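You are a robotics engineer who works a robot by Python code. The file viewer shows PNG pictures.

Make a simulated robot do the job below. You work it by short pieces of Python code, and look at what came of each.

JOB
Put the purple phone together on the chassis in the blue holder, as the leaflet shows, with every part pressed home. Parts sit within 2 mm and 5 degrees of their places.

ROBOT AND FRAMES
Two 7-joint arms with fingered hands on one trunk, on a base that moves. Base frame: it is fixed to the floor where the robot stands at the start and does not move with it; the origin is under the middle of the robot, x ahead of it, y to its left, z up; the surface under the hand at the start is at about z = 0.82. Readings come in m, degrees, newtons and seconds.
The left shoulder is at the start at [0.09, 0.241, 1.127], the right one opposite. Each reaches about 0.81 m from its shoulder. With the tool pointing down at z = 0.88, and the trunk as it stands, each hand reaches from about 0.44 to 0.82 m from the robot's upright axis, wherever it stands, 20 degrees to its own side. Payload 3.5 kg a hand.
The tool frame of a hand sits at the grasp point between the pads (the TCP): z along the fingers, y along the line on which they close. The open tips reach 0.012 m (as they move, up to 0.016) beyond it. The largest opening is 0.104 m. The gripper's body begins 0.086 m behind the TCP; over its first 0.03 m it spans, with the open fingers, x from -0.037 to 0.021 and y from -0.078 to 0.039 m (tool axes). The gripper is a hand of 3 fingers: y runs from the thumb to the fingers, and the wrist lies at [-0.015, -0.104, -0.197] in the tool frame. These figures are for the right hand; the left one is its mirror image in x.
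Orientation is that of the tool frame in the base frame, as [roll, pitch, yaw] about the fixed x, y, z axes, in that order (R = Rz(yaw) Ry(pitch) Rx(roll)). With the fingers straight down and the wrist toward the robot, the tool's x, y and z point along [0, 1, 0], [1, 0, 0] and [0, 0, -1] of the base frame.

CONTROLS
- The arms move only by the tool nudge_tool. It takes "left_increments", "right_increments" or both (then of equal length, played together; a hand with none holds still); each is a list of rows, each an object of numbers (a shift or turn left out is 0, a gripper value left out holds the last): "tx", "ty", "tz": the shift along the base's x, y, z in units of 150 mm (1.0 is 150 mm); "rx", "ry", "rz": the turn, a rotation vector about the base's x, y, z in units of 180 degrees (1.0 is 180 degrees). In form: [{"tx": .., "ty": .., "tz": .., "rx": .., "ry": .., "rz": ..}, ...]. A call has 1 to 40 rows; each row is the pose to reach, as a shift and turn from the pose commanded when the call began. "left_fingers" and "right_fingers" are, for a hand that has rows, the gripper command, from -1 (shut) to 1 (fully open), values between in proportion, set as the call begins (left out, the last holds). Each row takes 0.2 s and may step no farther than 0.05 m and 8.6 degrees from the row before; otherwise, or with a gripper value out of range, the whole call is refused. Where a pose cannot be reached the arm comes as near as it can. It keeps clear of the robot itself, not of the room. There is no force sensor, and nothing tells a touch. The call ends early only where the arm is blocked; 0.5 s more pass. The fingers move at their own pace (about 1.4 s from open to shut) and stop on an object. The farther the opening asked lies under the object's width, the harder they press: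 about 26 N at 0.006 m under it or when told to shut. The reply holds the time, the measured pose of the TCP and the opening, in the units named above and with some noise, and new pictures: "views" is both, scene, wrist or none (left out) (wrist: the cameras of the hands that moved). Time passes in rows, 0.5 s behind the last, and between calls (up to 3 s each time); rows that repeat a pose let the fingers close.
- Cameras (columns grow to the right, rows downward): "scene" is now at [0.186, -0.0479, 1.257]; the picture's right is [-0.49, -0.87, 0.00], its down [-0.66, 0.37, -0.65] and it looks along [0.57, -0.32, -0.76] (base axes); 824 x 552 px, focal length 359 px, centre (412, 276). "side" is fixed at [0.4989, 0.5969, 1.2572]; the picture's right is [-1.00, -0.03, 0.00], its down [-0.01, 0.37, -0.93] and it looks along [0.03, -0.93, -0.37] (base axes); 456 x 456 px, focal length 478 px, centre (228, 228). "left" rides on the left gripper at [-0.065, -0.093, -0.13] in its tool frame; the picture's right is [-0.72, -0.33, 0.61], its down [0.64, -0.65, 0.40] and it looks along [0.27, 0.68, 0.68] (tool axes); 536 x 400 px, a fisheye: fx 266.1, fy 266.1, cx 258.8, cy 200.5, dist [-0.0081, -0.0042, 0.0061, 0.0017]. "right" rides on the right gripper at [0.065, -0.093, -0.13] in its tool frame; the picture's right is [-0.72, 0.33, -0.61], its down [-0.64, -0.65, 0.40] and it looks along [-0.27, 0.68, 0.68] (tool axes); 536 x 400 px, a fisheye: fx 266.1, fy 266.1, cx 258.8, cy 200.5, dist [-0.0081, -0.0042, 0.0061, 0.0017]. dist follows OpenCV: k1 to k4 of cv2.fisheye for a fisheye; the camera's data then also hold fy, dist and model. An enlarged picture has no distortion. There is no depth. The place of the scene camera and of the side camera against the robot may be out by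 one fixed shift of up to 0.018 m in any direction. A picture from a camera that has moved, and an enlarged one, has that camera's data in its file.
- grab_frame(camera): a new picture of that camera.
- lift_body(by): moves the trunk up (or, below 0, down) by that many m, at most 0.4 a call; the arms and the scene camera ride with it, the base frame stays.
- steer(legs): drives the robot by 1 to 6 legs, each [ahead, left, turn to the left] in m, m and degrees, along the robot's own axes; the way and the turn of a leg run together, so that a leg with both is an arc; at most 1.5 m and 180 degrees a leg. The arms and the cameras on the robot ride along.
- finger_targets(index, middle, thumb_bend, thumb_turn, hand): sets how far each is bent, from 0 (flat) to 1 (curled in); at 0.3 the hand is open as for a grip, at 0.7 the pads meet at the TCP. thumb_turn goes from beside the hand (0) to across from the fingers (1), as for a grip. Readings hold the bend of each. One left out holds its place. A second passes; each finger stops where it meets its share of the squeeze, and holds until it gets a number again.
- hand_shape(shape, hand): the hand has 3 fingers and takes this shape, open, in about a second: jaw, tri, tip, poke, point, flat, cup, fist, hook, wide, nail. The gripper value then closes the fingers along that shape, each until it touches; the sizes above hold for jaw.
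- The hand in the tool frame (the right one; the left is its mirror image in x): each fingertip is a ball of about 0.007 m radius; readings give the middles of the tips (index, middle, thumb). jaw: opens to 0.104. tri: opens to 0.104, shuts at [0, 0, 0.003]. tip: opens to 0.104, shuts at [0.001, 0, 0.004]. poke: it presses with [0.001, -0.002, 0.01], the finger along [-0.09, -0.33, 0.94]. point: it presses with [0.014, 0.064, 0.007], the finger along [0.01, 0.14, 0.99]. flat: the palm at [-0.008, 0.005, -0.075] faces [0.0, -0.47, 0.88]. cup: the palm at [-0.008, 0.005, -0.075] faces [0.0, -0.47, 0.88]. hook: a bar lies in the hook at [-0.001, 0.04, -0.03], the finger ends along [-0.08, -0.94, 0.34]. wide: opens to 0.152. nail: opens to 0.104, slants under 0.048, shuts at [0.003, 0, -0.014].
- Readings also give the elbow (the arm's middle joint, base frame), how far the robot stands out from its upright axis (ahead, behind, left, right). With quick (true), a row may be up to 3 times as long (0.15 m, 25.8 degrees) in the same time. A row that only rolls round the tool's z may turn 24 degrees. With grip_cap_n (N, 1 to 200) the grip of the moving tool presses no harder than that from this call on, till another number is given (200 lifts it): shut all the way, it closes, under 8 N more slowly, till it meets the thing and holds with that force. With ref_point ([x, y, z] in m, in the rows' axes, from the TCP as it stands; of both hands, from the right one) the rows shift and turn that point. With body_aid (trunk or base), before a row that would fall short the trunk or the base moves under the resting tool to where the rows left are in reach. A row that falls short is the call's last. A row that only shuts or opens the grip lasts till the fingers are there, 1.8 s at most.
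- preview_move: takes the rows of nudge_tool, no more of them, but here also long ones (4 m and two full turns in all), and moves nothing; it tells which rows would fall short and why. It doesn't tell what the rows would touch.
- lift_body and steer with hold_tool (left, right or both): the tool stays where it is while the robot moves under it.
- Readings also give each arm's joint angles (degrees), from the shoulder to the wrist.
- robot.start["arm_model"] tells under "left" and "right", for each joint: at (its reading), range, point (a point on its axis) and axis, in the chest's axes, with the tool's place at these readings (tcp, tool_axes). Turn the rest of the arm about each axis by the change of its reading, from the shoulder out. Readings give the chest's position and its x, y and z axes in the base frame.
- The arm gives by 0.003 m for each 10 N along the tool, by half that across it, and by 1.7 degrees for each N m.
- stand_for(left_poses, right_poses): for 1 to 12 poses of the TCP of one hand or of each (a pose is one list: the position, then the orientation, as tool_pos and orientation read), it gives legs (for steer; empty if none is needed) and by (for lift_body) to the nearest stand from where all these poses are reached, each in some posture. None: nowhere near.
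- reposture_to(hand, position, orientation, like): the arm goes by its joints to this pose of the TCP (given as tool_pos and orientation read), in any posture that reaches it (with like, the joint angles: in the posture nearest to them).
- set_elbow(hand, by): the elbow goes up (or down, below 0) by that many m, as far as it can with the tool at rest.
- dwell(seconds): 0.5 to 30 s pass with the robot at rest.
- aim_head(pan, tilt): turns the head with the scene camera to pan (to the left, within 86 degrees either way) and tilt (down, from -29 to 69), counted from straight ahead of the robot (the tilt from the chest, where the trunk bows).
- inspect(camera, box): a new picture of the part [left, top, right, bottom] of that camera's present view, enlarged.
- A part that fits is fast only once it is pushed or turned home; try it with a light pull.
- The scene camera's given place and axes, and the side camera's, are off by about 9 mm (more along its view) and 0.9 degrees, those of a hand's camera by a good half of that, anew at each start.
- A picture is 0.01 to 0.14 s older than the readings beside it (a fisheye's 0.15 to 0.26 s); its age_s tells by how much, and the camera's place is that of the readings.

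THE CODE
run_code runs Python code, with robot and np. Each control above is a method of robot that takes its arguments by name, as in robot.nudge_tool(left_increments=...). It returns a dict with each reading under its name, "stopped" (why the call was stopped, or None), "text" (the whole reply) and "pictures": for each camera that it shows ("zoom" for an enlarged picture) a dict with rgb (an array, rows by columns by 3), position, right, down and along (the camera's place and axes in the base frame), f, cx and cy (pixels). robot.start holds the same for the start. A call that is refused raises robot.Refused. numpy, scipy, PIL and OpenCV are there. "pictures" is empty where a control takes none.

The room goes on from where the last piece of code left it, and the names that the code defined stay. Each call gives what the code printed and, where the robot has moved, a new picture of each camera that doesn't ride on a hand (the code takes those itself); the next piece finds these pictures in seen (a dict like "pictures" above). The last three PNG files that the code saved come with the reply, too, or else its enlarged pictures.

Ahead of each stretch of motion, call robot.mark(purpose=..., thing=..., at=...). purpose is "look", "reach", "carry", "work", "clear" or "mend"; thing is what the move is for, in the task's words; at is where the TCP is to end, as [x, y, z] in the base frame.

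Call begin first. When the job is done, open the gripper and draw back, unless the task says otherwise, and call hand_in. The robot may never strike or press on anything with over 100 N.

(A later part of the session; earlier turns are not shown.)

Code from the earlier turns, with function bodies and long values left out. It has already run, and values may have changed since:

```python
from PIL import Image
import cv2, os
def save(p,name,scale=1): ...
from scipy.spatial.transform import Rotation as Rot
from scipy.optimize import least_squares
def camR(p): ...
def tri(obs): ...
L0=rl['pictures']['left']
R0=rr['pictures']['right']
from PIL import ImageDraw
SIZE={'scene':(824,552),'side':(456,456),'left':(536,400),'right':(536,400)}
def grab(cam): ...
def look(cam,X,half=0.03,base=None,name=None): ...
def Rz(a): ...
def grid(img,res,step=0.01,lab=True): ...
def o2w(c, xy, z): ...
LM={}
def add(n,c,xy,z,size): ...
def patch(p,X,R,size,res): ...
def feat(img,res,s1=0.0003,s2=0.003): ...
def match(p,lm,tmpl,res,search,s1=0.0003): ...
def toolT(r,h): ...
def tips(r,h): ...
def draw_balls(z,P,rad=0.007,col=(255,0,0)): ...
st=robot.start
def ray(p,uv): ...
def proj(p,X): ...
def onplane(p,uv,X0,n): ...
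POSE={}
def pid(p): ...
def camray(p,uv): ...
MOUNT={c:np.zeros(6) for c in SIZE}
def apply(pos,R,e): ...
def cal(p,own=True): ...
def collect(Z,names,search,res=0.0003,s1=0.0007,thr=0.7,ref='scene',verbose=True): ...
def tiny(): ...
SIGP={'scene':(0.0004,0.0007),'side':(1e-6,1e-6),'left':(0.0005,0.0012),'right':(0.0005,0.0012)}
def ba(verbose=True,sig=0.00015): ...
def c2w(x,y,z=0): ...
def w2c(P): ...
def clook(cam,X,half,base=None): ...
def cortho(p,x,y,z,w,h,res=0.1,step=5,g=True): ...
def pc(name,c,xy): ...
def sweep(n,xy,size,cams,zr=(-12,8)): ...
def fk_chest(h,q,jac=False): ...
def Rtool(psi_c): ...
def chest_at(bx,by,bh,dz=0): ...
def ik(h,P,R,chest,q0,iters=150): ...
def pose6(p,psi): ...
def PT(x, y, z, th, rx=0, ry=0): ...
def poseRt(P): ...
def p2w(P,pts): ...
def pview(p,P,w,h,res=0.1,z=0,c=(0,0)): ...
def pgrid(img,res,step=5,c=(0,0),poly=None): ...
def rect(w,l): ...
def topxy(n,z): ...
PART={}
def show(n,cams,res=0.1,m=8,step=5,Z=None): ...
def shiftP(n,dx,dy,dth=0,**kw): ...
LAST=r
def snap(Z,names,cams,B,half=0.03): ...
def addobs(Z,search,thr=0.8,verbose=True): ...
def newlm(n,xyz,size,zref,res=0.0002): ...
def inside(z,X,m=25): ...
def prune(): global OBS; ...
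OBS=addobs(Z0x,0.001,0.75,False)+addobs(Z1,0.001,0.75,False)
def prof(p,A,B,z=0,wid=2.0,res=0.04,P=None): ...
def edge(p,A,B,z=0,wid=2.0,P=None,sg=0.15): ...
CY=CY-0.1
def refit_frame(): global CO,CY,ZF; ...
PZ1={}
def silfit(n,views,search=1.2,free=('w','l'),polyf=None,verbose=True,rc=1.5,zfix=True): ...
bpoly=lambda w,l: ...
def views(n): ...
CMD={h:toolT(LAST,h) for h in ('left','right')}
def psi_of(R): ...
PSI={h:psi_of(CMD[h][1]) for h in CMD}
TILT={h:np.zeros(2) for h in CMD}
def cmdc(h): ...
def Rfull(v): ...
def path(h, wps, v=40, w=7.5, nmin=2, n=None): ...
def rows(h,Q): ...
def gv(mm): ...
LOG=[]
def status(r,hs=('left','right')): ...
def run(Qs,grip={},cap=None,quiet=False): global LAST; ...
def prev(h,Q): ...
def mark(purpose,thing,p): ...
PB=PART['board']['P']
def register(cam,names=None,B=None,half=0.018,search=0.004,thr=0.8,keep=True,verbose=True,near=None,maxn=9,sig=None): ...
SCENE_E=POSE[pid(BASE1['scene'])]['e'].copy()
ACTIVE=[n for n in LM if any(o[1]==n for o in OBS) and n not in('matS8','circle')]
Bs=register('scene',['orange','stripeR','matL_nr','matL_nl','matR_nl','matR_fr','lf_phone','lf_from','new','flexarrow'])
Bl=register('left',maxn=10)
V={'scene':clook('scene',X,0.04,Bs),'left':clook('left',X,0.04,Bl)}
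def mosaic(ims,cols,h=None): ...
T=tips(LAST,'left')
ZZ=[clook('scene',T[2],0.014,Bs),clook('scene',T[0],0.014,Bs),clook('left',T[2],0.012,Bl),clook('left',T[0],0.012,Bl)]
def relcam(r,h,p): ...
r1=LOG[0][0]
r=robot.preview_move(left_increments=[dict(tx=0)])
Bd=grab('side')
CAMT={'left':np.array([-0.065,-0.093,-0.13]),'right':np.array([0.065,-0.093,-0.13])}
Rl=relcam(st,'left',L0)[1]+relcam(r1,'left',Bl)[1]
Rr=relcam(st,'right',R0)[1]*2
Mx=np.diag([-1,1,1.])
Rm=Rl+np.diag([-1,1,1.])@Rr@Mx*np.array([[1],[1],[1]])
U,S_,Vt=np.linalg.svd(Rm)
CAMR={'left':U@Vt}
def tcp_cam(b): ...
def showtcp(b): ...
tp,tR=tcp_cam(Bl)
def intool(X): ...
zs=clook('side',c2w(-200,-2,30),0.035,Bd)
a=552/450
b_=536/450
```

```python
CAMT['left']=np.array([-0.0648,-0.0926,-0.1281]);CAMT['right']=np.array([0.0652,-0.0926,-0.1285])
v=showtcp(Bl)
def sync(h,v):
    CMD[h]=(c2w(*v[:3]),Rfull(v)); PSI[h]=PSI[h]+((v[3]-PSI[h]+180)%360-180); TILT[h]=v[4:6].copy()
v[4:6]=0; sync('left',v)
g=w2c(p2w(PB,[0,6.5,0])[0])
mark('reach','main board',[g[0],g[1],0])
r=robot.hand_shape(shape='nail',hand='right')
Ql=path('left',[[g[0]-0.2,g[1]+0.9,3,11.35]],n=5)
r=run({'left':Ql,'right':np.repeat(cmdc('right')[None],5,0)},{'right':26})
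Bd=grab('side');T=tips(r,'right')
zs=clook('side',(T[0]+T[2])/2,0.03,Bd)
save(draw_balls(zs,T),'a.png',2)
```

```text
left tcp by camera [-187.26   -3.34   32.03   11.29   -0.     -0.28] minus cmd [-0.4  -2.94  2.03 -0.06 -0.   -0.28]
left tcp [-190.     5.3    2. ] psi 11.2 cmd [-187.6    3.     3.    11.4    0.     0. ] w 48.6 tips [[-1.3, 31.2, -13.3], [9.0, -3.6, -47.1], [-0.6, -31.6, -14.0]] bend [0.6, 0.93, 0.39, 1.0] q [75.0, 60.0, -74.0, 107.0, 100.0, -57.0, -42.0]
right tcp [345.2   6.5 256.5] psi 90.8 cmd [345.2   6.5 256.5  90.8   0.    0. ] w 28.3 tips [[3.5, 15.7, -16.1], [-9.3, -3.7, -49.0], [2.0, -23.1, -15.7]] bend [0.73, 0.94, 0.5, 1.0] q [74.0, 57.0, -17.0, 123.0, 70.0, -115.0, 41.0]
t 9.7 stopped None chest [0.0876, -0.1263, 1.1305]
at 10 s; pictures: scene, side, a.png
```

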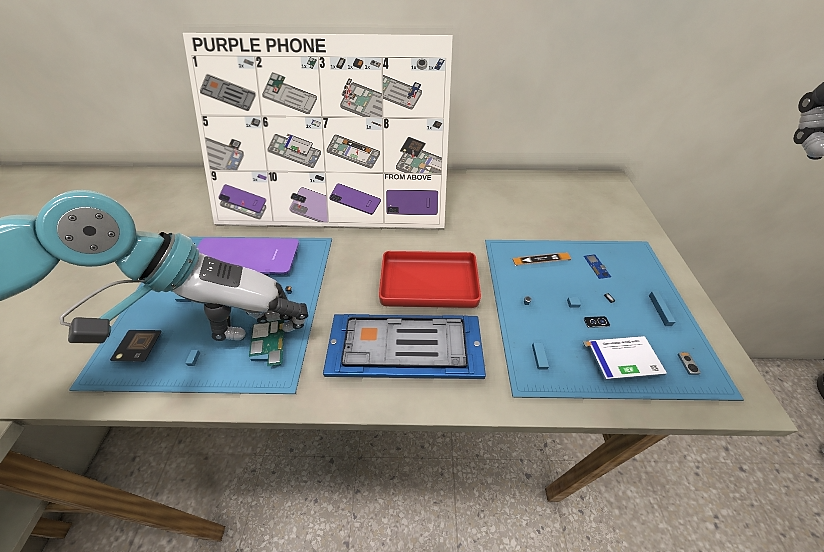

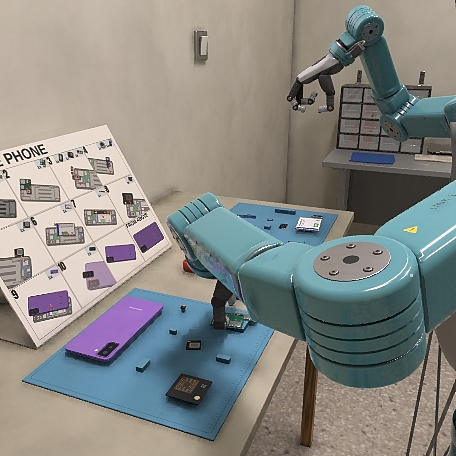

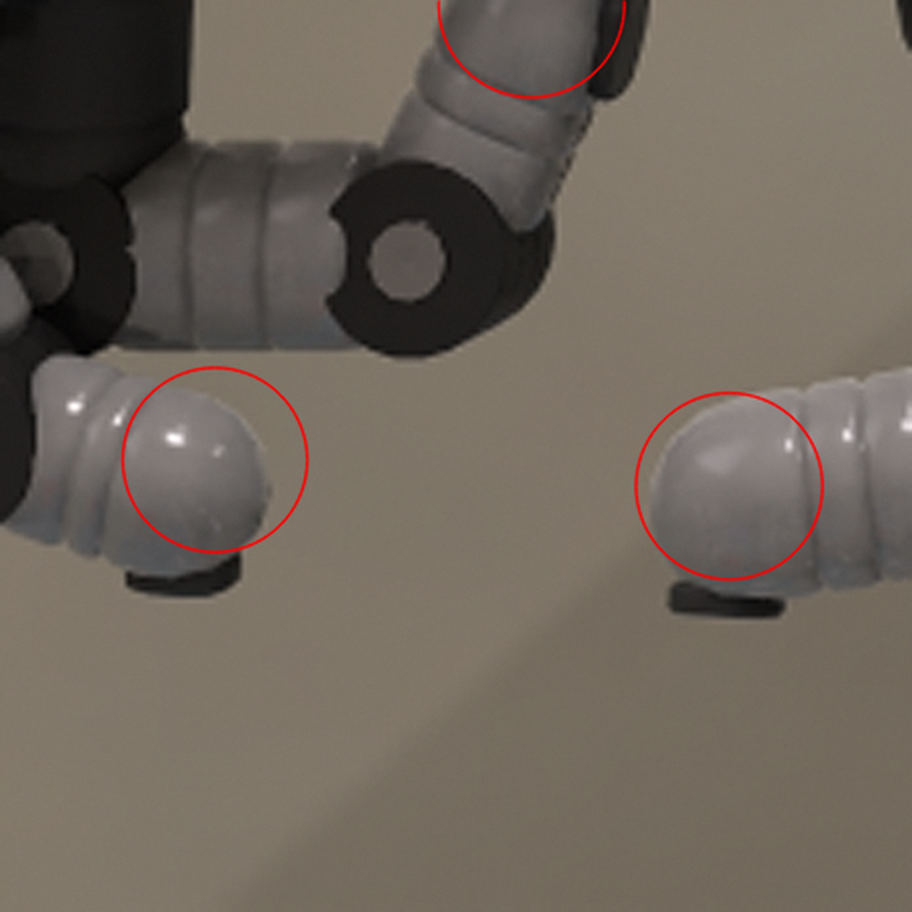

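```python
SC=['orange','stripeR','matL_nr','matL_nl','matR_nl','matR_fr','lf_phone','lf_from','new','flexarrow']
Bs=register('scene',SC); Bl=register('left',maxn=8); v=showtcp(Bl)
Bd=grab('side');Br=grab('right'); vr=showtcp(Br)
tp,tR=tcp_cam(Br)
zs=clook('side',tp+np.array([0,0,0.018]),0.045,Bd)
# profile in the tool's y-z plane
def profile(z,tp,tR,x=0,ylim=60,z0=-45,z1=10,res=0.1,yc=0):
    ys=np.arange(-ylim,ylim,res)+yc;zs_=np.arange(z0,z1,res);YY,ZZ_=np.meshgrid(ys,zs_)
    uv=proj(z,tp+np.c_[np.full(YY.size,x),YY.ravel(),ZZ_.ravel()]/1000@tR.T).astype(np.float32)
    im=Image.fromarray(cv2.remap(z['rgb'],uv[:,0].reshape(YY.shape),uv[:,1].reshape(YY.shape),cv2.INTER_CUBIC));d=ImageDraw.Draw(im)
    for a in range(-100,101,5):
        u=(a-ys[0])/res; d.text((u-6,1),str(a),fill=(255,255,0))
        for b in range(-100,101,5):
            w=(b-z0)/res; d.line([(u-2,w),(u+2,w)],fill=(255,0,0)); d.line([(u,w-2),(u,w+2)],fill=(255,0,0))
    for b in range(-100,101,5): d.text((1,(b-z0)/res-5),str(b),fill=(255,255,0))
    return np.array(im)
save(profile(zs,tp,tR,2.5,55,-40,5,0.07),'a.png')
X=c2w(-187,2,8)
save(mosaic([clook('scene',X,0.035,Bs),clook('left',X,0.03,Bl)],2,650),'b.png')
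```

```text
scene reg e [ 0.01  0.02 -0.  ] [ 1.4 -1.   0.9] {'matR_nl': 0.03, 'stripeR': 0.01, 'matL_nr': 0.0, 'orange': 0.01, 'new': 0.02, 'flexarrow': 0.01, 'matL_nl': 0.01, 'lf_from': 0.02, 'lf_phone': 0.02}
left reg e [-0.09 -0.06 -0.  ] [-2.  -0.1 -0.6] {'matS4': 0.05, 'boardc': 0.03, 'spk': 0.06, 'matL_nr': 0.02, 'screwL': 0.06, 'orange': 0.08, 'stripeL': 0.09}
left tcp by camera [-188.47    6.02    3.5    11.35    0.03   -0.16] minus cmd [-0.92  3.07  0.5  -0.    0.03 -0.16]
right tcp by camera [345.12   6.86 256.6   90.69  -0.02  -0.04] minus cmd [-0.06  0.38  0.11 -0.06 -0.02 -0.04]
at 10 s; pictures: a.png, b.png
```

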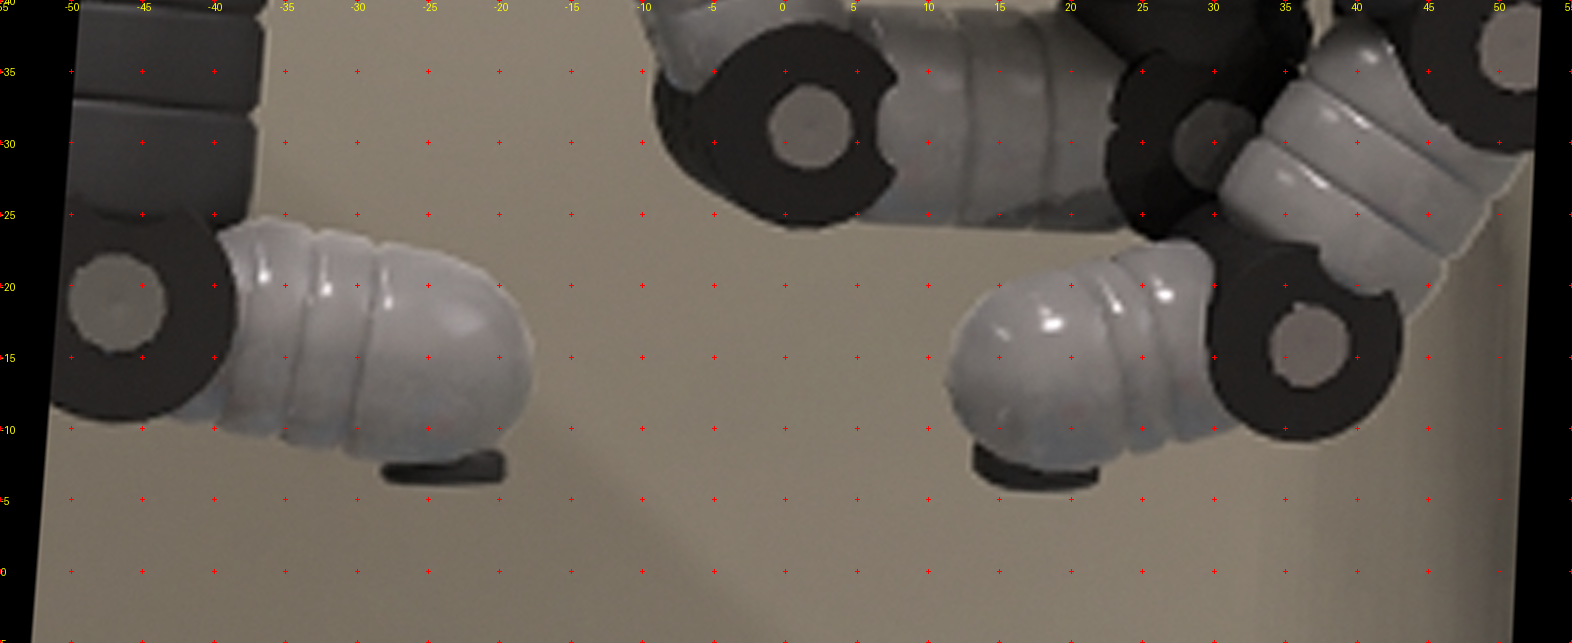

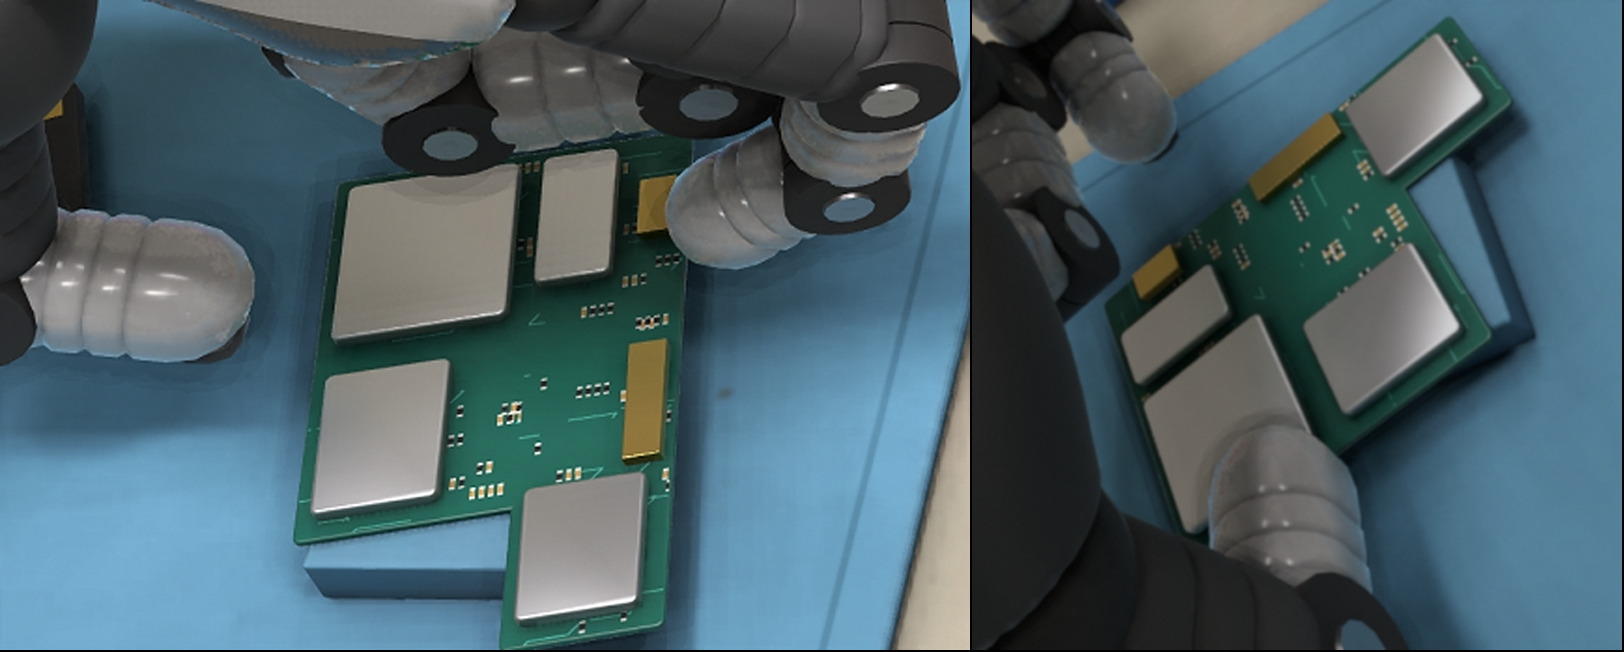

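```python
tp,tR=tcp_cam(Bl); T=tp+np.array(LAST['left_fingertips'])@tR.T
def draw_pts(z,P,col=(0,255,0),im=None,closed=True):
    im=z['rgb'].copy() if im is None else im
    cv2.polylines(im,[np.round(proj(z,P)*16).astype(np.int32)],closed,col,1,cv2.LINE_AA,4); return im
def nailbox(Tc,sgn,tR,dz=7.4,di=5.15):
    return [Tc+tR@np.array([x,-sgn*y,z])/1000 for x,y,z in [(-4,di,dz+.75),(4,di,dz+.75),(4,-3.5,dz+.75),(-4,-3.5,dz+.75),(-4,di,dz+.75),(-4,di,dz-.75),(4,di,dz-.75),(4,di,dz+.75)]]
ZZ=[clook('scene',T[2]-[0,0,.003],0.012,Bs),clook('scene',T[0]-[0,0,.003],0.012,Bs),clook('left',T[2]-[0,0,.003],0.011,Bl),clook('left',T[0]-[0,0,.003],0.011,Bl),clook('side',T[2],0.016,Bd),clook('side',T[0],0.016,Bd)]
ims=[]
for z in ZZ:
    im=draw_balls(z,T[[0,2]]); draw_pts(z,nailbox(T[0],1,tR),im=im,closed=False); draw_pts(z,nailbox(T[2],-1,tR),im=im,closed=False); ims.append(im)
save(mosaic([ims[i] for i in (0,2,4,1,3,5)],3,500),'a.png'); print([w2c(t).round(1) for t in T])
```

```text
[array([-157.7,   10.9,   16.9]), array([-193.9,   14.1,   50.6]), array([-219.4,   -0.8,   17.4])]
at 10 s; pictures: a.png
```

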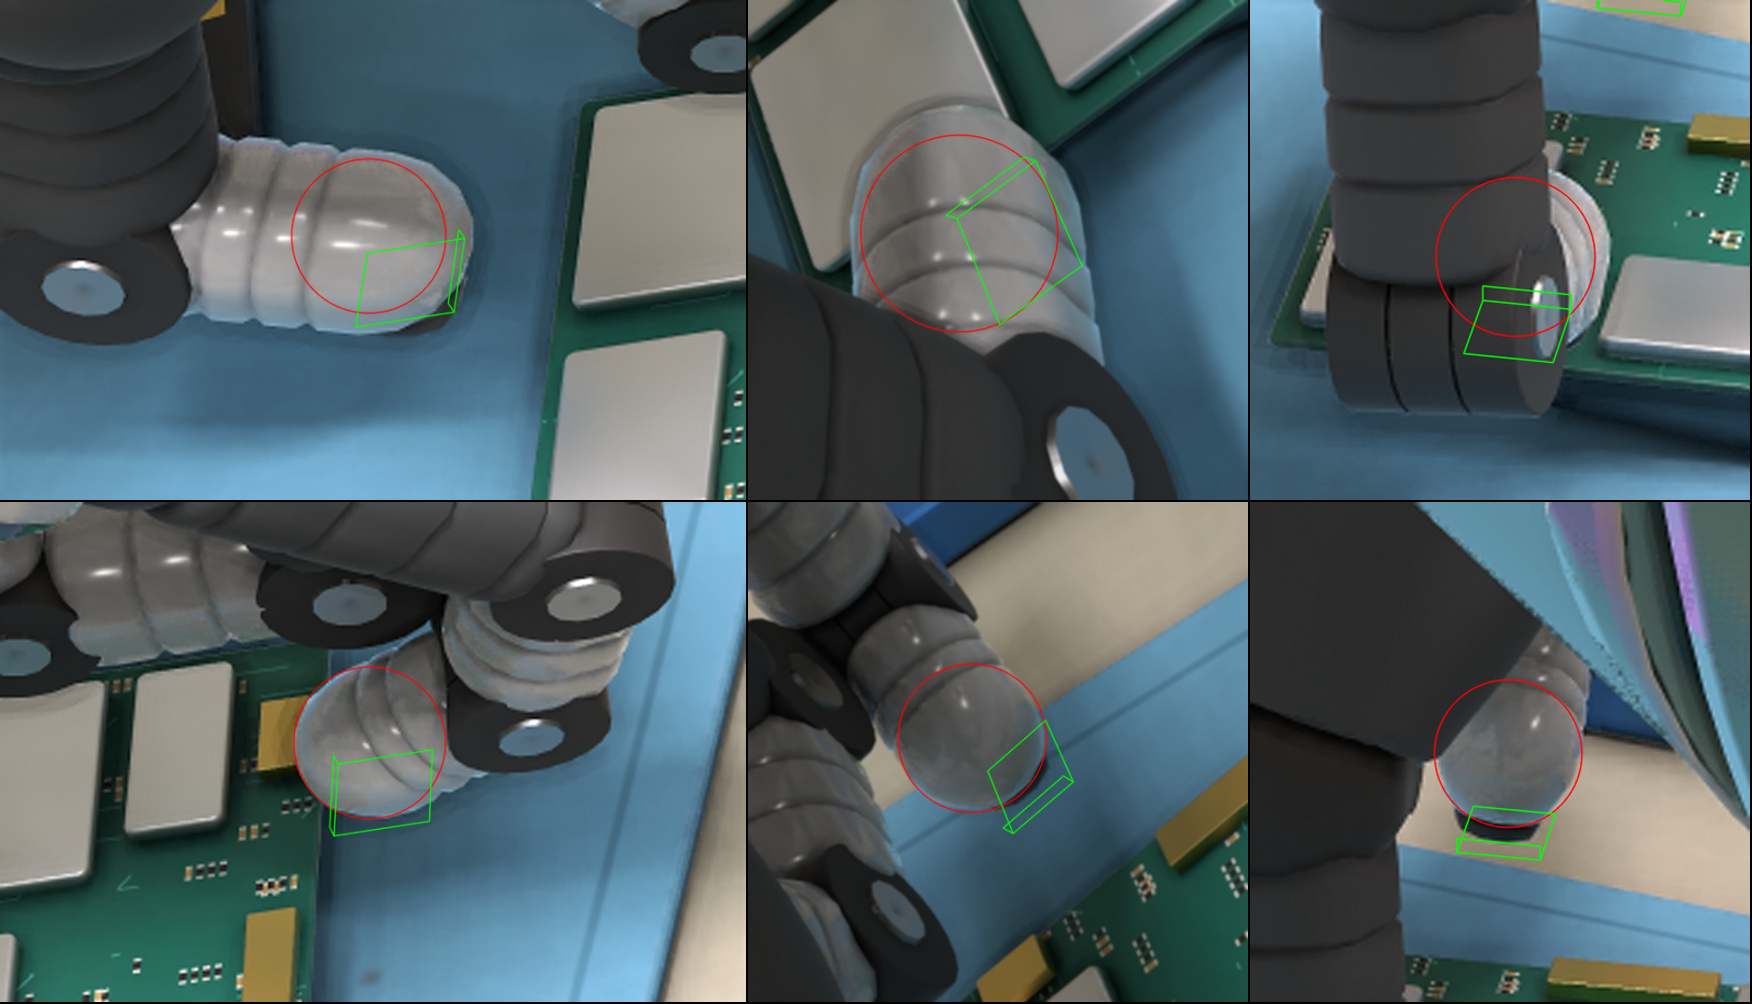

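```python
def rel(h,d,n=3,hold=0):
    c=cmdc(h); d=np.r_[d,np.zeros(6-len(d))]; Q=path(h,[c+d],n=n); return np.r_[Q,np.repeat(Q[-1:],hold,0)]
v[4:6]=0; sync('left',v)
mark('reach','main board',[-187.95,2.95,-8.2])
r=run({'left':rel('left',np.array([-187.95,2.95,-8.2])-v[:3],n=4,hold=1)})
Bl=register('left',maxn=7); v=showtcp(Bl); tiny()
```

```text
left tcp [-187.3    2.4   -9.2] psi 11.2 cmd [-188.     2.9   -8.2   11.3    0.     0. ] w 48.6 tips [[-1.3, 31.2, -13.3], [9.0, -3.6, -47.1], [-0.6, -31.6, -14.0]] bend [0.6, 0.93, 0.39, 1.0] q [74.0, 60.0, -75.0, 107.0, 99.0, -55.0, -43.0]
t 10.8 stopped None chest [0.0876, -0.1263, 1.1305]
left reg e [-0.1  -0.33 -0.33] [-1.   0.4  3.9] {'matS4': 0.02, 'dot': 0.03}
left tcp by camera [-187.65    5.35  -11.77   11.69    0.1    -0.36] minus cmd [ 0.3   2.4  -3.57  0.35  0.1  -0.36]
at 11 s; pictures: scene, side, t.png
```

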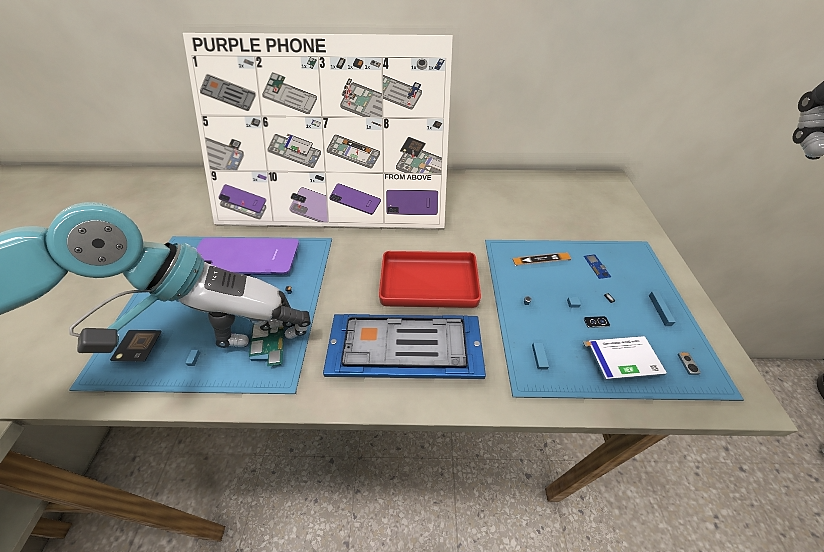

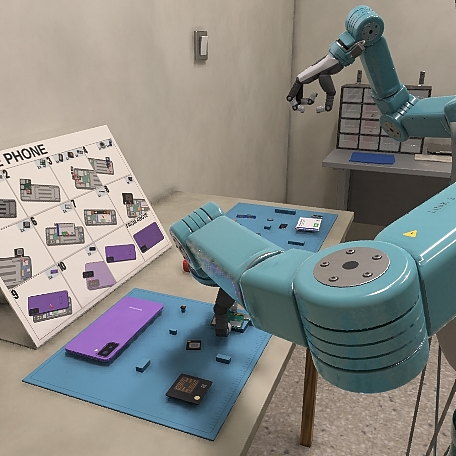

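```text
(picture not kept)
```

```python
Bs=register('scene',SC,maxn=6); Bl=register('left',maxn=7); v=showtcp(Bl); Bd=grab('side')
def fingers_view(h,Bh,cams=('scene','own','side'),name='a.png',hh=450,extra=None,half=0.012):
    tp,tR=tcp_cam(Bh); T=tp+np.array(LAST[h+'_fingertips'])@tR.T; ims=[]
    for i in (2,0):
        for c in cams:
            b={'scene':Bs,'own':Bh,'side':Bd}[c] if isinstance(c,str) else c
            z=clook(b['cam'],T[i]-[0,0,.004],half*(1.3 if c=='side' else 1),b); im=draw_balls(z,T[[0,2]])
            draw_pts(z,nailbox(T[0],1,tR,6.5,4.7),im=im,closed=False); draw_pts(z,nailbox(T[2],-1,tR,7.9,5.8),im=im,closed=False); ims.append(im)
    save(mosaic(ims,len(cams),hh),name); print('index',w2c(T[0]).round(1),'thumb',w2c(T[2]).round(1))
fingers_view('left',Bl)
```

```text
scene reg e [ 0.01  0.02 -0.  ] [ 1.3 -1.   0.9] {'matR_nl': 0.03, 'stripeR': 0.01, 'matL_nr': 0.0, 'orange': 0.01, 'new': 0.02, 'flexarrow': 0.01}
left reg e [-0.1  -0.33 -0.33] [-1.   0.4  3.9] {'matS4': 0.02, 'dot': 0.03}
left tcp by camera [-187.65    5.35  -11.77   11.7     0.1    -0.36] minus cmd [ 0.3   2.4  -3.57  0.35  0.1  -0.36]
index [-156.9   10.4    1.7] thumb [-218.6   -1.7    2. ]
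at 11 s; pictures: a.png
```

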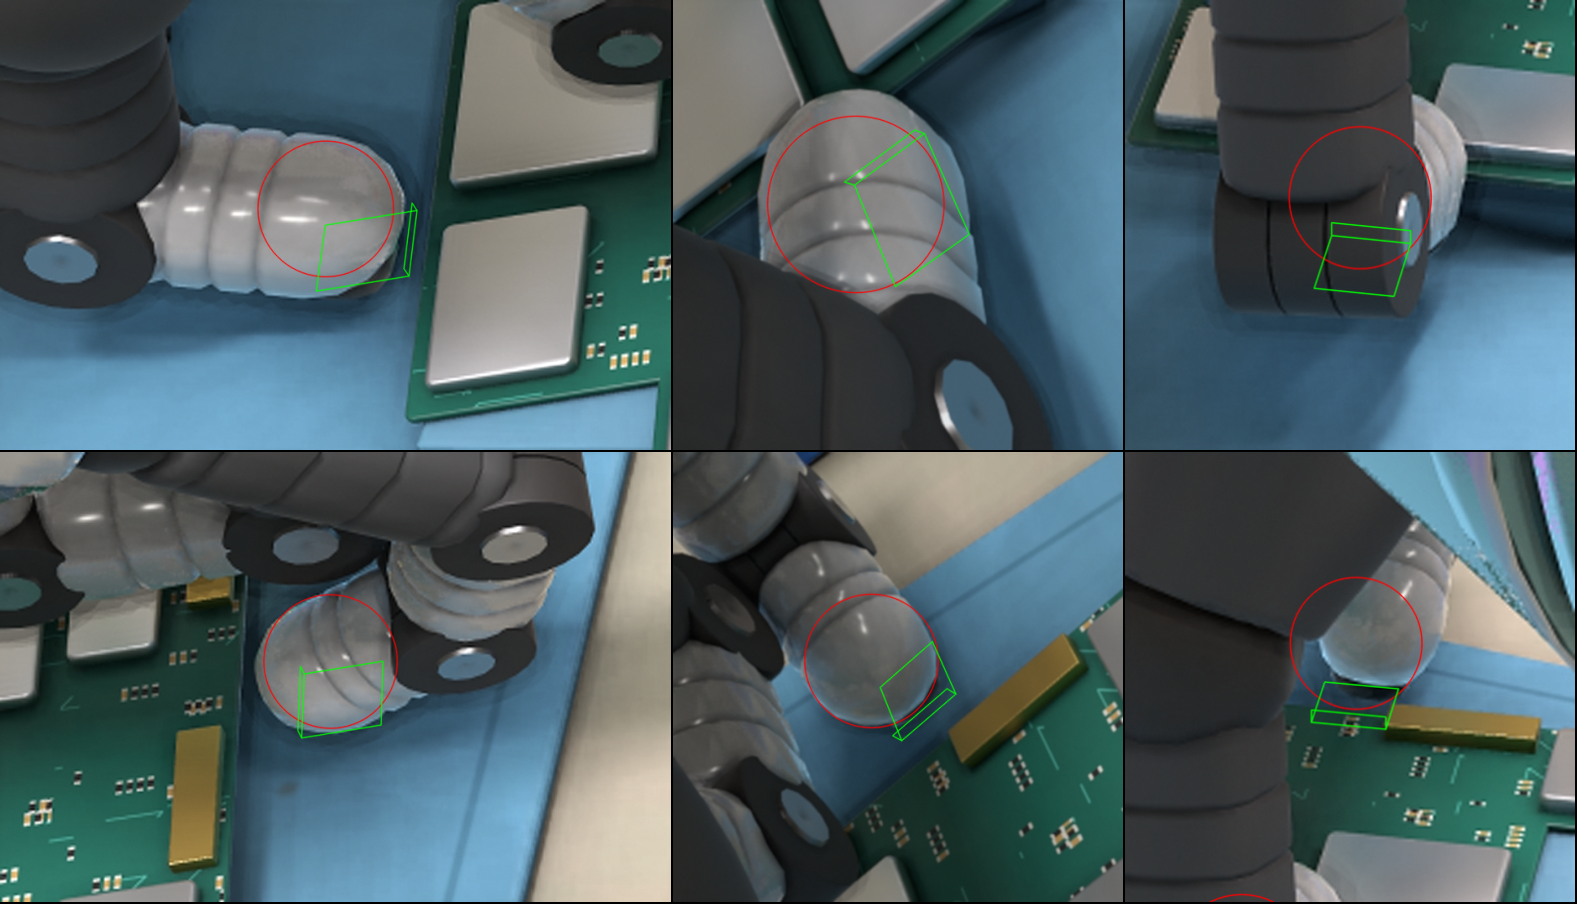

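```python
import itertools
def register(cam,names=None,B=None,half=0.016,search=0.0045,thr=0.75,keep=True,verbose=True,near=None,maxn=9,sig=None):
    global OBS
    b=B or grab(cam); k=pid(b); OBS=[o for o in OBS if o[0]!=k]
    POSE[k]['e']=SCENE_E.copy() if cam=='scene' else np.zeros(6)
    if cam=='scene': POSE[k]['sig']=(0.002,0.002)
    bc=cal(b); cand=[]
    for n in (names or ACTIVE):
        X=LM[n]['X'];u=proj(bc,X)[0];W,H=SIZE[cam];d=X-bc['position'];dist=np.linalg.norm(d)
        if 10<u[0]<W-10 and 10<u[1]<H-10 and d@bc['along']>0.03 and (cam in('scene','side') or np.hypot(u[0]-259,u[1]-200)<265) and abs(d@LM[n]['R'][:,2])/dist>0.25:
            if cam in HMASK and HMASK[cam][int(u[1]),int(u[0])]: continue
            cand.append((np.linalg.norm(X-near) if near is not None else dist,n))
    ob=[];Z={}
    for _,n in sorted(cand):
        if len(ob)>=maxn: break
        try: z=look(cam,LM[n]['X'],max(half,LM[n]['size']*0.7+search),bc)
        except robot.Refused: continue
        if pid(z)!=k: print('pose changed'); continue
        Z[n,cam]=z; ob+=addobs({(n,cam):z},search,thr,False)
    sg=sig or POSE[k].get('sig',SIGP[cam]); sp=np.array([sg[1]]*3+[sg[0]]*3)*2; e0=POSE[k]['e'].copy()
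    pos0,R0_=apply(POSE[k]['pos'],POSE[k]['R'],MOUNT[cam])
    def resid(e,ob):
        X=np.array([LM[o[1]]['X'] for o in ob]); D=np.array([o[2] for o in ob]); pos,R=apply(pos0,R0_,e); c=(X-pos)@R.T; return c-D*(c*D).sum(1,keepdims=True)
    def solve(ob): return least_squares(lambda e:np.r_[(resid(e,ob)/0.0001).ravel(),(e-e0)/sp],e0,x_scale=0.001)
    def robust(ob):
        best=None
        for sub in itertools.combinations(range(len(ob)),min(3,len(ob))):
            s=solve([ob[i] for i in sub]); r=np.linalg.norm(resid(s.x,ob),axis=1)*1000; c=np.minimum(r/0.12,3.5)@np.minimum(r/0.12,3.5)+np.sum(((s.x-e0)/sp)**2)
            if best is None or c<best[0]: best=(c,r)
        ob=[o for o,r in zip(ob,best[1]) if r<0.45]
        if len(ob): POSE[k]['e']=solve(ob).x
        return ob
    if len(ob)>=3:
        robust(ob); ob=robust(addobs(Z,0.0012,thr-0.05,False)[:10]); res=np.linalg.norm(resid(POSE[k]['e'],ob),axis=1)*1000
        if verbose: print(cam,'reg e',np.degrees(POSE[k]['e'][:3]).round(2),(POSE[k]['e'][3:]*1000).round(1),{o[1]:round(float(r),2) for o,r in zip(ob,res)})
        if keep and len(ob)>=4: OBS.extend(ob)
    elif verbose: print(cam,'NOT registered',[o[1] for o in ob])
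    b['Z']=Z
    return b
m=np.zeros((400,536),np.uint8); cv2.fillPoly(m,[(np.array([(0,290),(160,225),(250,200),(290,235),(300,270),(330,330),(345,440),(300,490),(200,410),(100,530),(90,600),(0,600)])/1.5).astype(np.int32)],1)
HMASK={'left':m,'right':m[:,::-1]}
Bl=register('left',maxn=8); v=showtcp(Bl); addobs(Bl['Z'],0.003)
fingers_view('left',Bl)
```

```text
left reg e [ 0.01 -0.01 -0.04] [-2.3 -2.4  0.3] {'matS4': 0.06, 'boardc': 0.06, 'spk': 0.3, 'matL_nr': 0.05, 'matS0': 0.17, 'screwL': 0.06, 'orange': 0.06, 'stripeL': 0.1, 'stripeR': 0.06, 'matR_nl': 0.05}
left tcp by camera [-187.38    2.89   -7.72   11.3     0.01   -0.18] minus cmd [ 0.57 -0.06  0.48 -0.04  0.01 -0.18]
matS4/left 0.92(-0.05 0.03); boardc/left 0.82(-0.07 -0.03); spk/left 0.77(0.22 -0.01)X; matL_nr/left 0.92(-0.04 -0.01); matS5/left 0.66(-0.57 2.29)X; matS0/left 0.94(-0.18 0.04); screwL/left 0.85(-0.21 -0.04); dot/left 0.47(0.12 -0.92)X; orange/left 0.96(-0.01 0.04); stripeL/left 0.89(0.02 0.03); stripeR/left 0.87(-0.31 0.01); screwR/left 0.00(3.00 -2.60)X; matR_nl/left 0.93(0.04 -0.03); matS9/left 0.95(0.02 0.05); 
index [-156.6    7.7    5.7] thumb [-218.3   -3.9    6.2]
at 11 s; pictures: a.png
```

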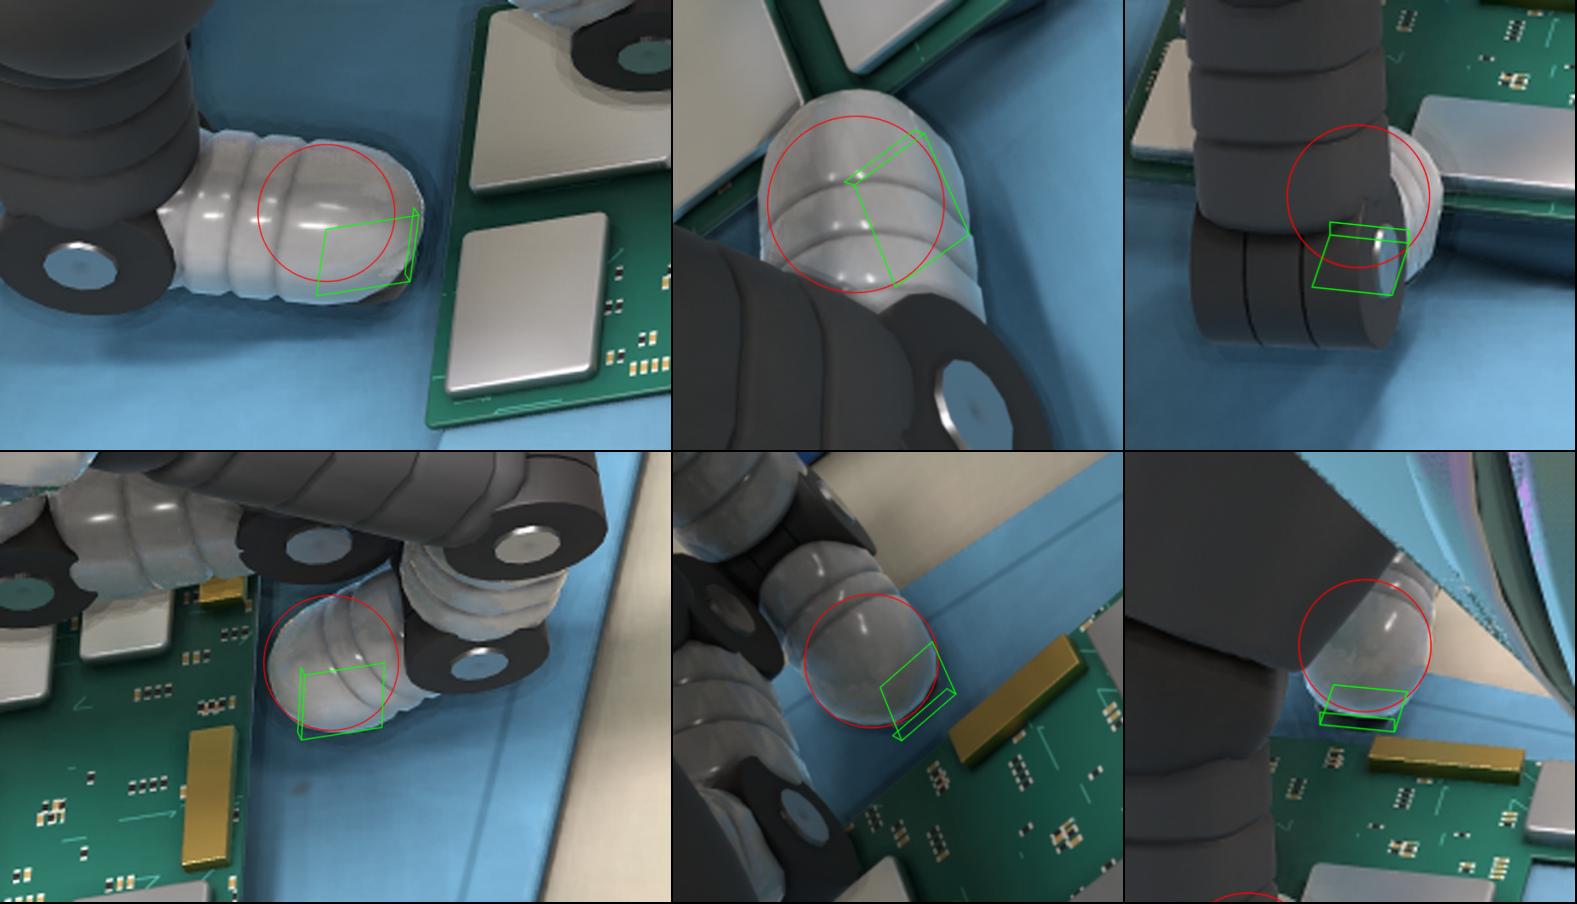

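```python
def mkfeat(n,ref,P,fl,res=0.1):
    F=[]
    for x,y,z,s in fl:
        R,t=poseRt(P); X=p2w(P,[x,y,z])[0]; F.append(dict(p=np.array([x,y,z],float),size=s/1000,t=patch(ref,X,R,s/1000,res/1000),res=res/1000))
    PART[n]['F']=F
mkfeat('board',cal(PZ1['board','scene']),PART['board']['P'],[(2.5,-3,0,6),(11.5,-1.5,0,6),(0,-12.5,0,6),(11.5,10,0,6),(17,7,0,5),(17,14.5,0,6),(13.5,-33,0,4),
  (-6.5,4,1.75,5),(-6.5,-11.5,1.75,5),(-18,-11.5,1.75,5),(-18,4,1.75,5),(-18,31.5,1.75,5),(-1,12.5,1.75,5),(6.5,-16,1.75,5),(17,-30,1.75,5),(6.5,-30,1.75,5),(18,25,1.75,6),(11,31.5,1.75,5)])
def track(n,Vs,P0,search=2.5,thr=0.7,verbose=True,sg=(3,3,3,3,2,2),s1=0.00025):
    P=np.array(P0,float); P00=P.copy(); F=PART[n]['F']; sg=np.array(sg,float)
    for it,sr in enumerate((search,max(search/2.5,0.8),0.6)):
        ob=[];R,t=poseRt(P)
        for vi,z in enumerate(Vs):
            for fi,f in enumerate(F):
                X=p2w(P,f['p'])[0]
                if not inside_(z,X,12): continue
                uv,sc,off=match(z,dict(X=X,R=R),f['t'],f['res'],sr/1000,s1)
                if sc>thr: ob.append((vi,fi,ray(z,uv)[0],sc))
        if not ob: print('no match'); return P,[]
        O=np.array([Vs[o[0]]['position'] for o in ob]);D=np.array([o[2] for o in ob]);L=np.array([F[o[1]]['p'] for o in ob]);W=np.array([0.6 if Vs[o[0]]['cam']=='side' else 1 for o in ob])
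        def res(P):
            c=p2w(P,L)-O; return (c-D*(c*D).sum(1,keepdims=True))*1000
        for fs in ((1.0,0.4,0.15) if it==0 else (0.3,0.12)):
            def fun(P):
                r=res(P)*W[:,None]; nr=np.linalg.norm(r,axis=1,keepdims=True)/fs+1e-9
                return np.r_[(r/0.08*np.sqrt(np.log1p(nr**2))/nr).ravel(),(P-P00)/sg]
            s=least_squares(fun,P); P=s.x
    e=np.linalg.norm(res(P),axis=1)
    if verbose:
        sd=np.sqrt(np.diag(np.linalg.inv(s.jac.T@s.jac)))
        print(n,'pose',P.round(2),'sd',sd.round(2),{Vs[vi]['cam']+str(vi):'%d/%d %.2f'%(sum(e[i]<0.3 for i,o in enumerate(ob) if o[0]==vi),sum(o[0]==vi for o in ob),np.median([e[i] for i,o in enumerate(ob) if o[0]==vi] or [0])) for vi in range(len(Vs))})
    return P,ob
def inside_(z,X,m=25):
    u=proj(z,X)[0];H,W=z['rgb'].shape[:2]; return m<u[0]<W-m and m<u[1]<H-m
def pviews(n,P,Bs_,half=None):
    q=PART[n]; half=half or (max(q['w'],q['l'])/2+4)/1000
    return [clook(b['cam'],c2w(*P[:3]),half,b) for b in Bs_]
Vs=pviews('board',PB,[Bs,Bl,Bd]); P,ob=track('board',Vs,PB); print(PB)
mark('reach','main board',cmdc('left'))
r=run({'left':rel('left',[-0.3,0,-0.8],n=1)},quiet=True)
r=run({'left':rel('left',[0,0,0],n=1)},{'left':0},cap=5)
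tiny()
```

```text
board pose [-186.09   -4.21   -0.31   11.3     0.1     0.07] sd [0.02 0.02 0.03 0.06 0.1  0.14] {'scene0': '16/16 0.05', 'left1': '13/14 0.09', 'side2': '7/8 0.15'}
[-186.0774   -4.32     -0.2105   11.3543    0.        0.    ]
left tcp [-187.4    3.   -10.4] psi 11.2 cmd [-188.3    2.9   -9.    11.3    0.     0. ] w 39.6 tips [[-0.4, 26.3, -14.6], [8.4, -2.7, -49.4], [-0.7, -27.8, -14.3]] bend [0.66, 0.94, 0.43, 1.0] q [73.0, 60.0, -75.0, 106.0, 99.0, -55.0, -43.0]
t 12.2 stopped None chest [0.0875, -0.1263, 1.1305]
at 12 s; pictures: scene, side, t.png
```

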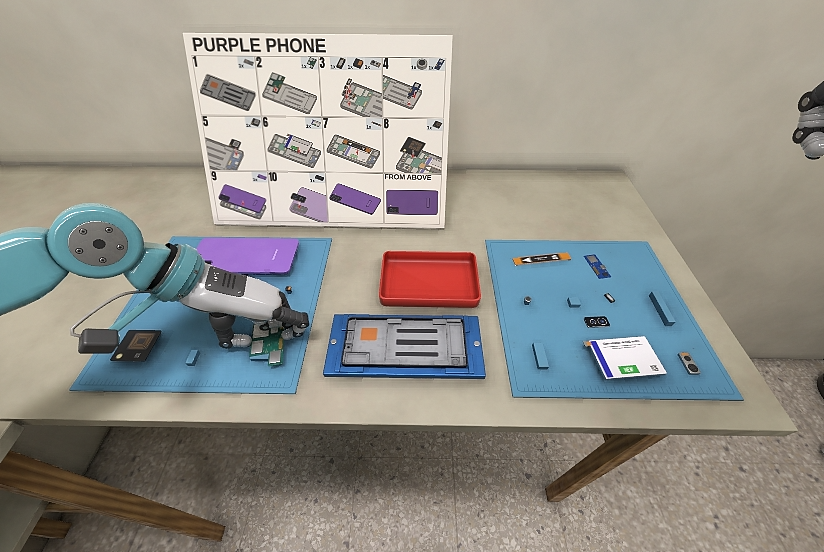

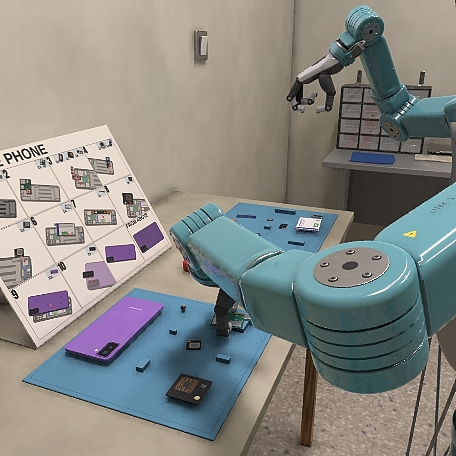

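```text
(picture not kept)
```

```python
ACTIVE.remove('boardc')
Bs=register('scene',SC,maxn=6); Bl=register('left',maxn=8); v=showtcp(Bl); Bd=grab('side')
Vs=pviews('board',PB,[Bs,Bl,Bd]); P,ob=track('board',Vs,PB)
fingers_view('left',Bl)
```

```text
scene reg e [ 0.01  0.02 -0.  ] [ 1.3 -1.1  1. ] {'matR_nl': 0.03, 'stripeR': 0.02, 'matL_nr': 0.02, 'orange': 0.01, 'new': 0.03, 'flexarrow': 0.01}
left reg e [ 0.08 -0.01 -0.  ] [-1.5 -0.5  0.3] {'matS4': 0.11, 'spk': 0.28, 'matL_nr': 0.06, 'matS0': 0.14, 'screwL': 0.08, 'orange': 0.05, 'stripeL': 0.08, 'stripeR': 0.06, 'matR_nl': 0.03, 'matS9': 0.0}
left tcp by camera [-187.32    3.1    -9.69   11.32    0.03   -0.18] minus cmd [ 0.93  0.15 -0.69 -0.02  0.03 -0.18]
board pose [-185.46   -4.18   -0.37   11.37    0.1     0.06] sd [0.02 0.03 0.04 0.07 0.11 0.16] {'scene0': '14/14 0.08', 'left1': '12/13 0.16', 'side2': '5/7 0.15'}
index [-161.5    7.9    5. ] thumb [-214.5   -3.     4.5]
at 12 s; pictures: a.png
```

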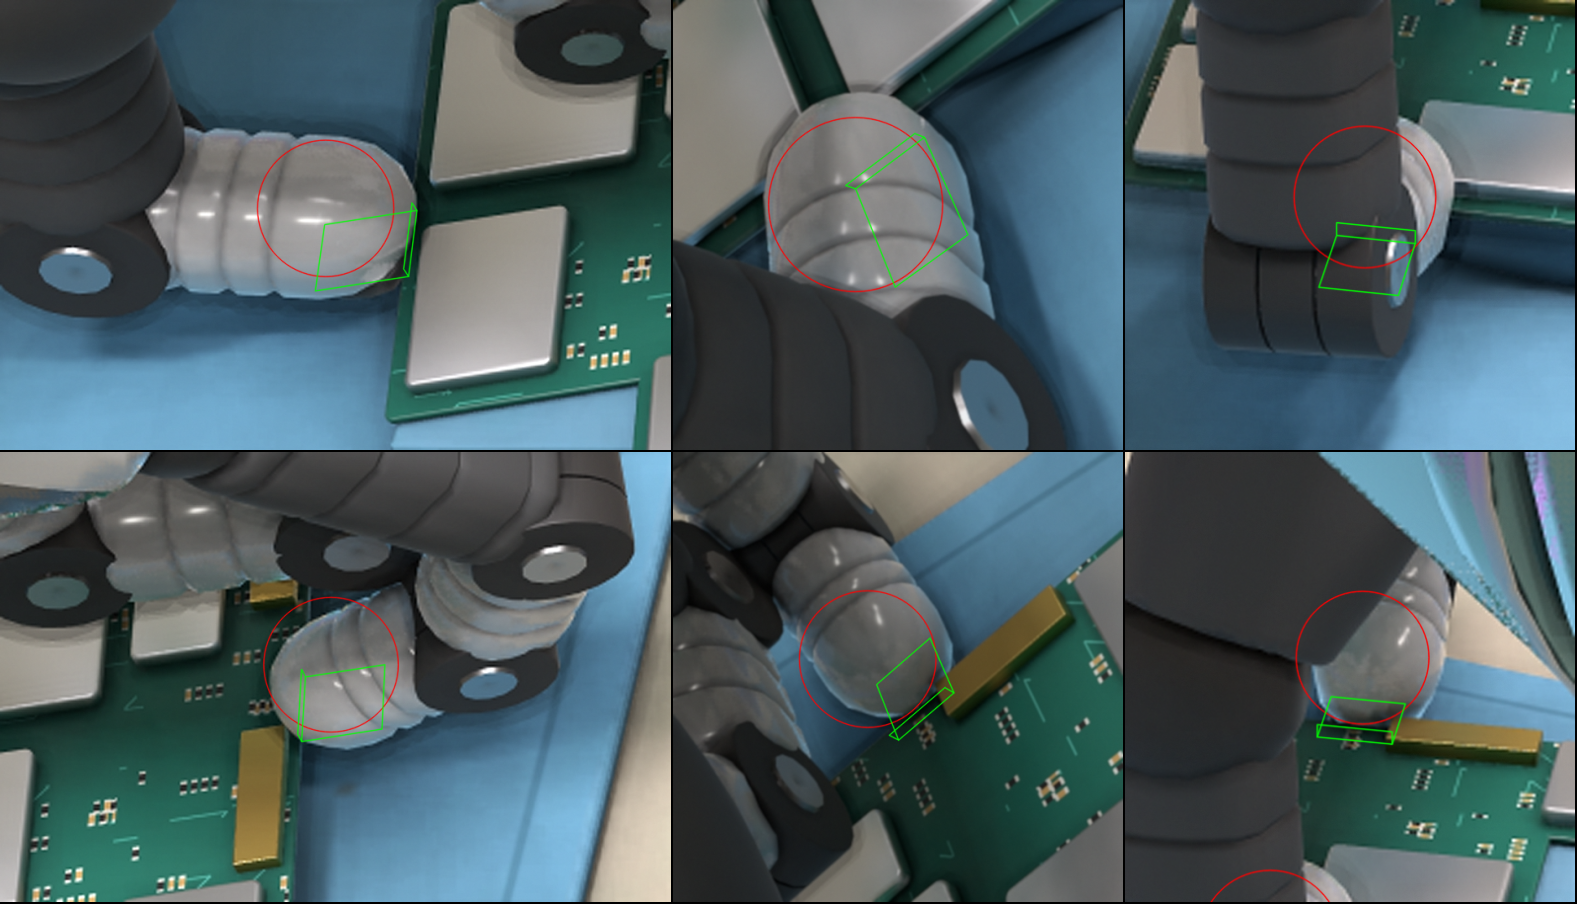

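```python
def inhand(P,b):
    tp,tR=tcp_cam(b); R,t=poseRt(P); return tR.T@R, tR.T@(t-tp)
def Rt2P(R,t):
    M=Rz(-CY)@R; e=Rot.from_matrix(M).as_euler('xyz',degrees=True); return np.r_[w2c(t),e[2],e[0],e[1]]
def predict(IH,b):
    tp,tR=tcp_cam(b); return Rt2P(tR@IH[0],tp+tR@IH[1])
IH=inhand(P,Bl)
mark('carry','main board',[-48,6,6])
r=run({'left':rel('left',[0,0,14],n=4)})
Bl=register('left',maxn=8); v=showtcp(Bl); Bs=register('scene',SC,maxn=5); Bd=grab('side')
P=predict(IH,Bl); print(P.round(2)); Vs=pviews('board',P,[Bs,Bl,Bd]); P,ob=track('board',Vs,P,sg=(3,3,3,3,5,5))
save(mosaic(Vs,3,450),'a.png')
```

```text
left tcp [-188.2    3.8    2.3] psi 11.1 cmd [-188.3    2.9    5.    11.3    0.     0. ] w 37.3 tips [[-0.4, 26.3, -14.6], [8.7, -3.7, -56.0], [-0.6, -26.6, -15.2]] bend [0.67, 0.99, 0.45, 1.0] q [74.0, 61.0, -74.0, 107.0, 99.0, -57.0, -42.0]
t 13.3 stopped None chest [0.0876, -0.1263, 1.1305]
left reg e [-0.04 -0.04  0.02] [-1.2 -0.   0.9] {'matS4': 0.07, 'spk': 0.08, 'matL_nr': 0.02, 'matS0': 0.04, 'screwL': 0.07, 'orange': 0.01, 'stripeL': 0.11, 'stripeR': 0.05}
left tcp by camera [-188.29    3.21    2.21   11.32    0.15   -0.19] minus cmd [-0.04  0.26 -2.79 -0.03  0.15 -0.19]
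scene reg e [ 0.01  0.03 -0.  ] [ 1.3 -1.   1. ] {'matR_nl': 0.04, 'stripeR': 0.02, 'matL_nr': 0.01, 'orange': 0.01, 'new': 0.03}
[-186.44   -4.09   11.51   11.37    0.21    0.02]
board pose [-185.92   -4.13    9.97   12.6     0.64   -1.01] sd [0.16 0.08 0.1  0.54 0.62 0.87] {'scene0': '2/2 0.15', 'left1': '2/3 0.14', 'side2': '1/1 0.08'}
at 13 s; pictures: scene, side, a.png
```

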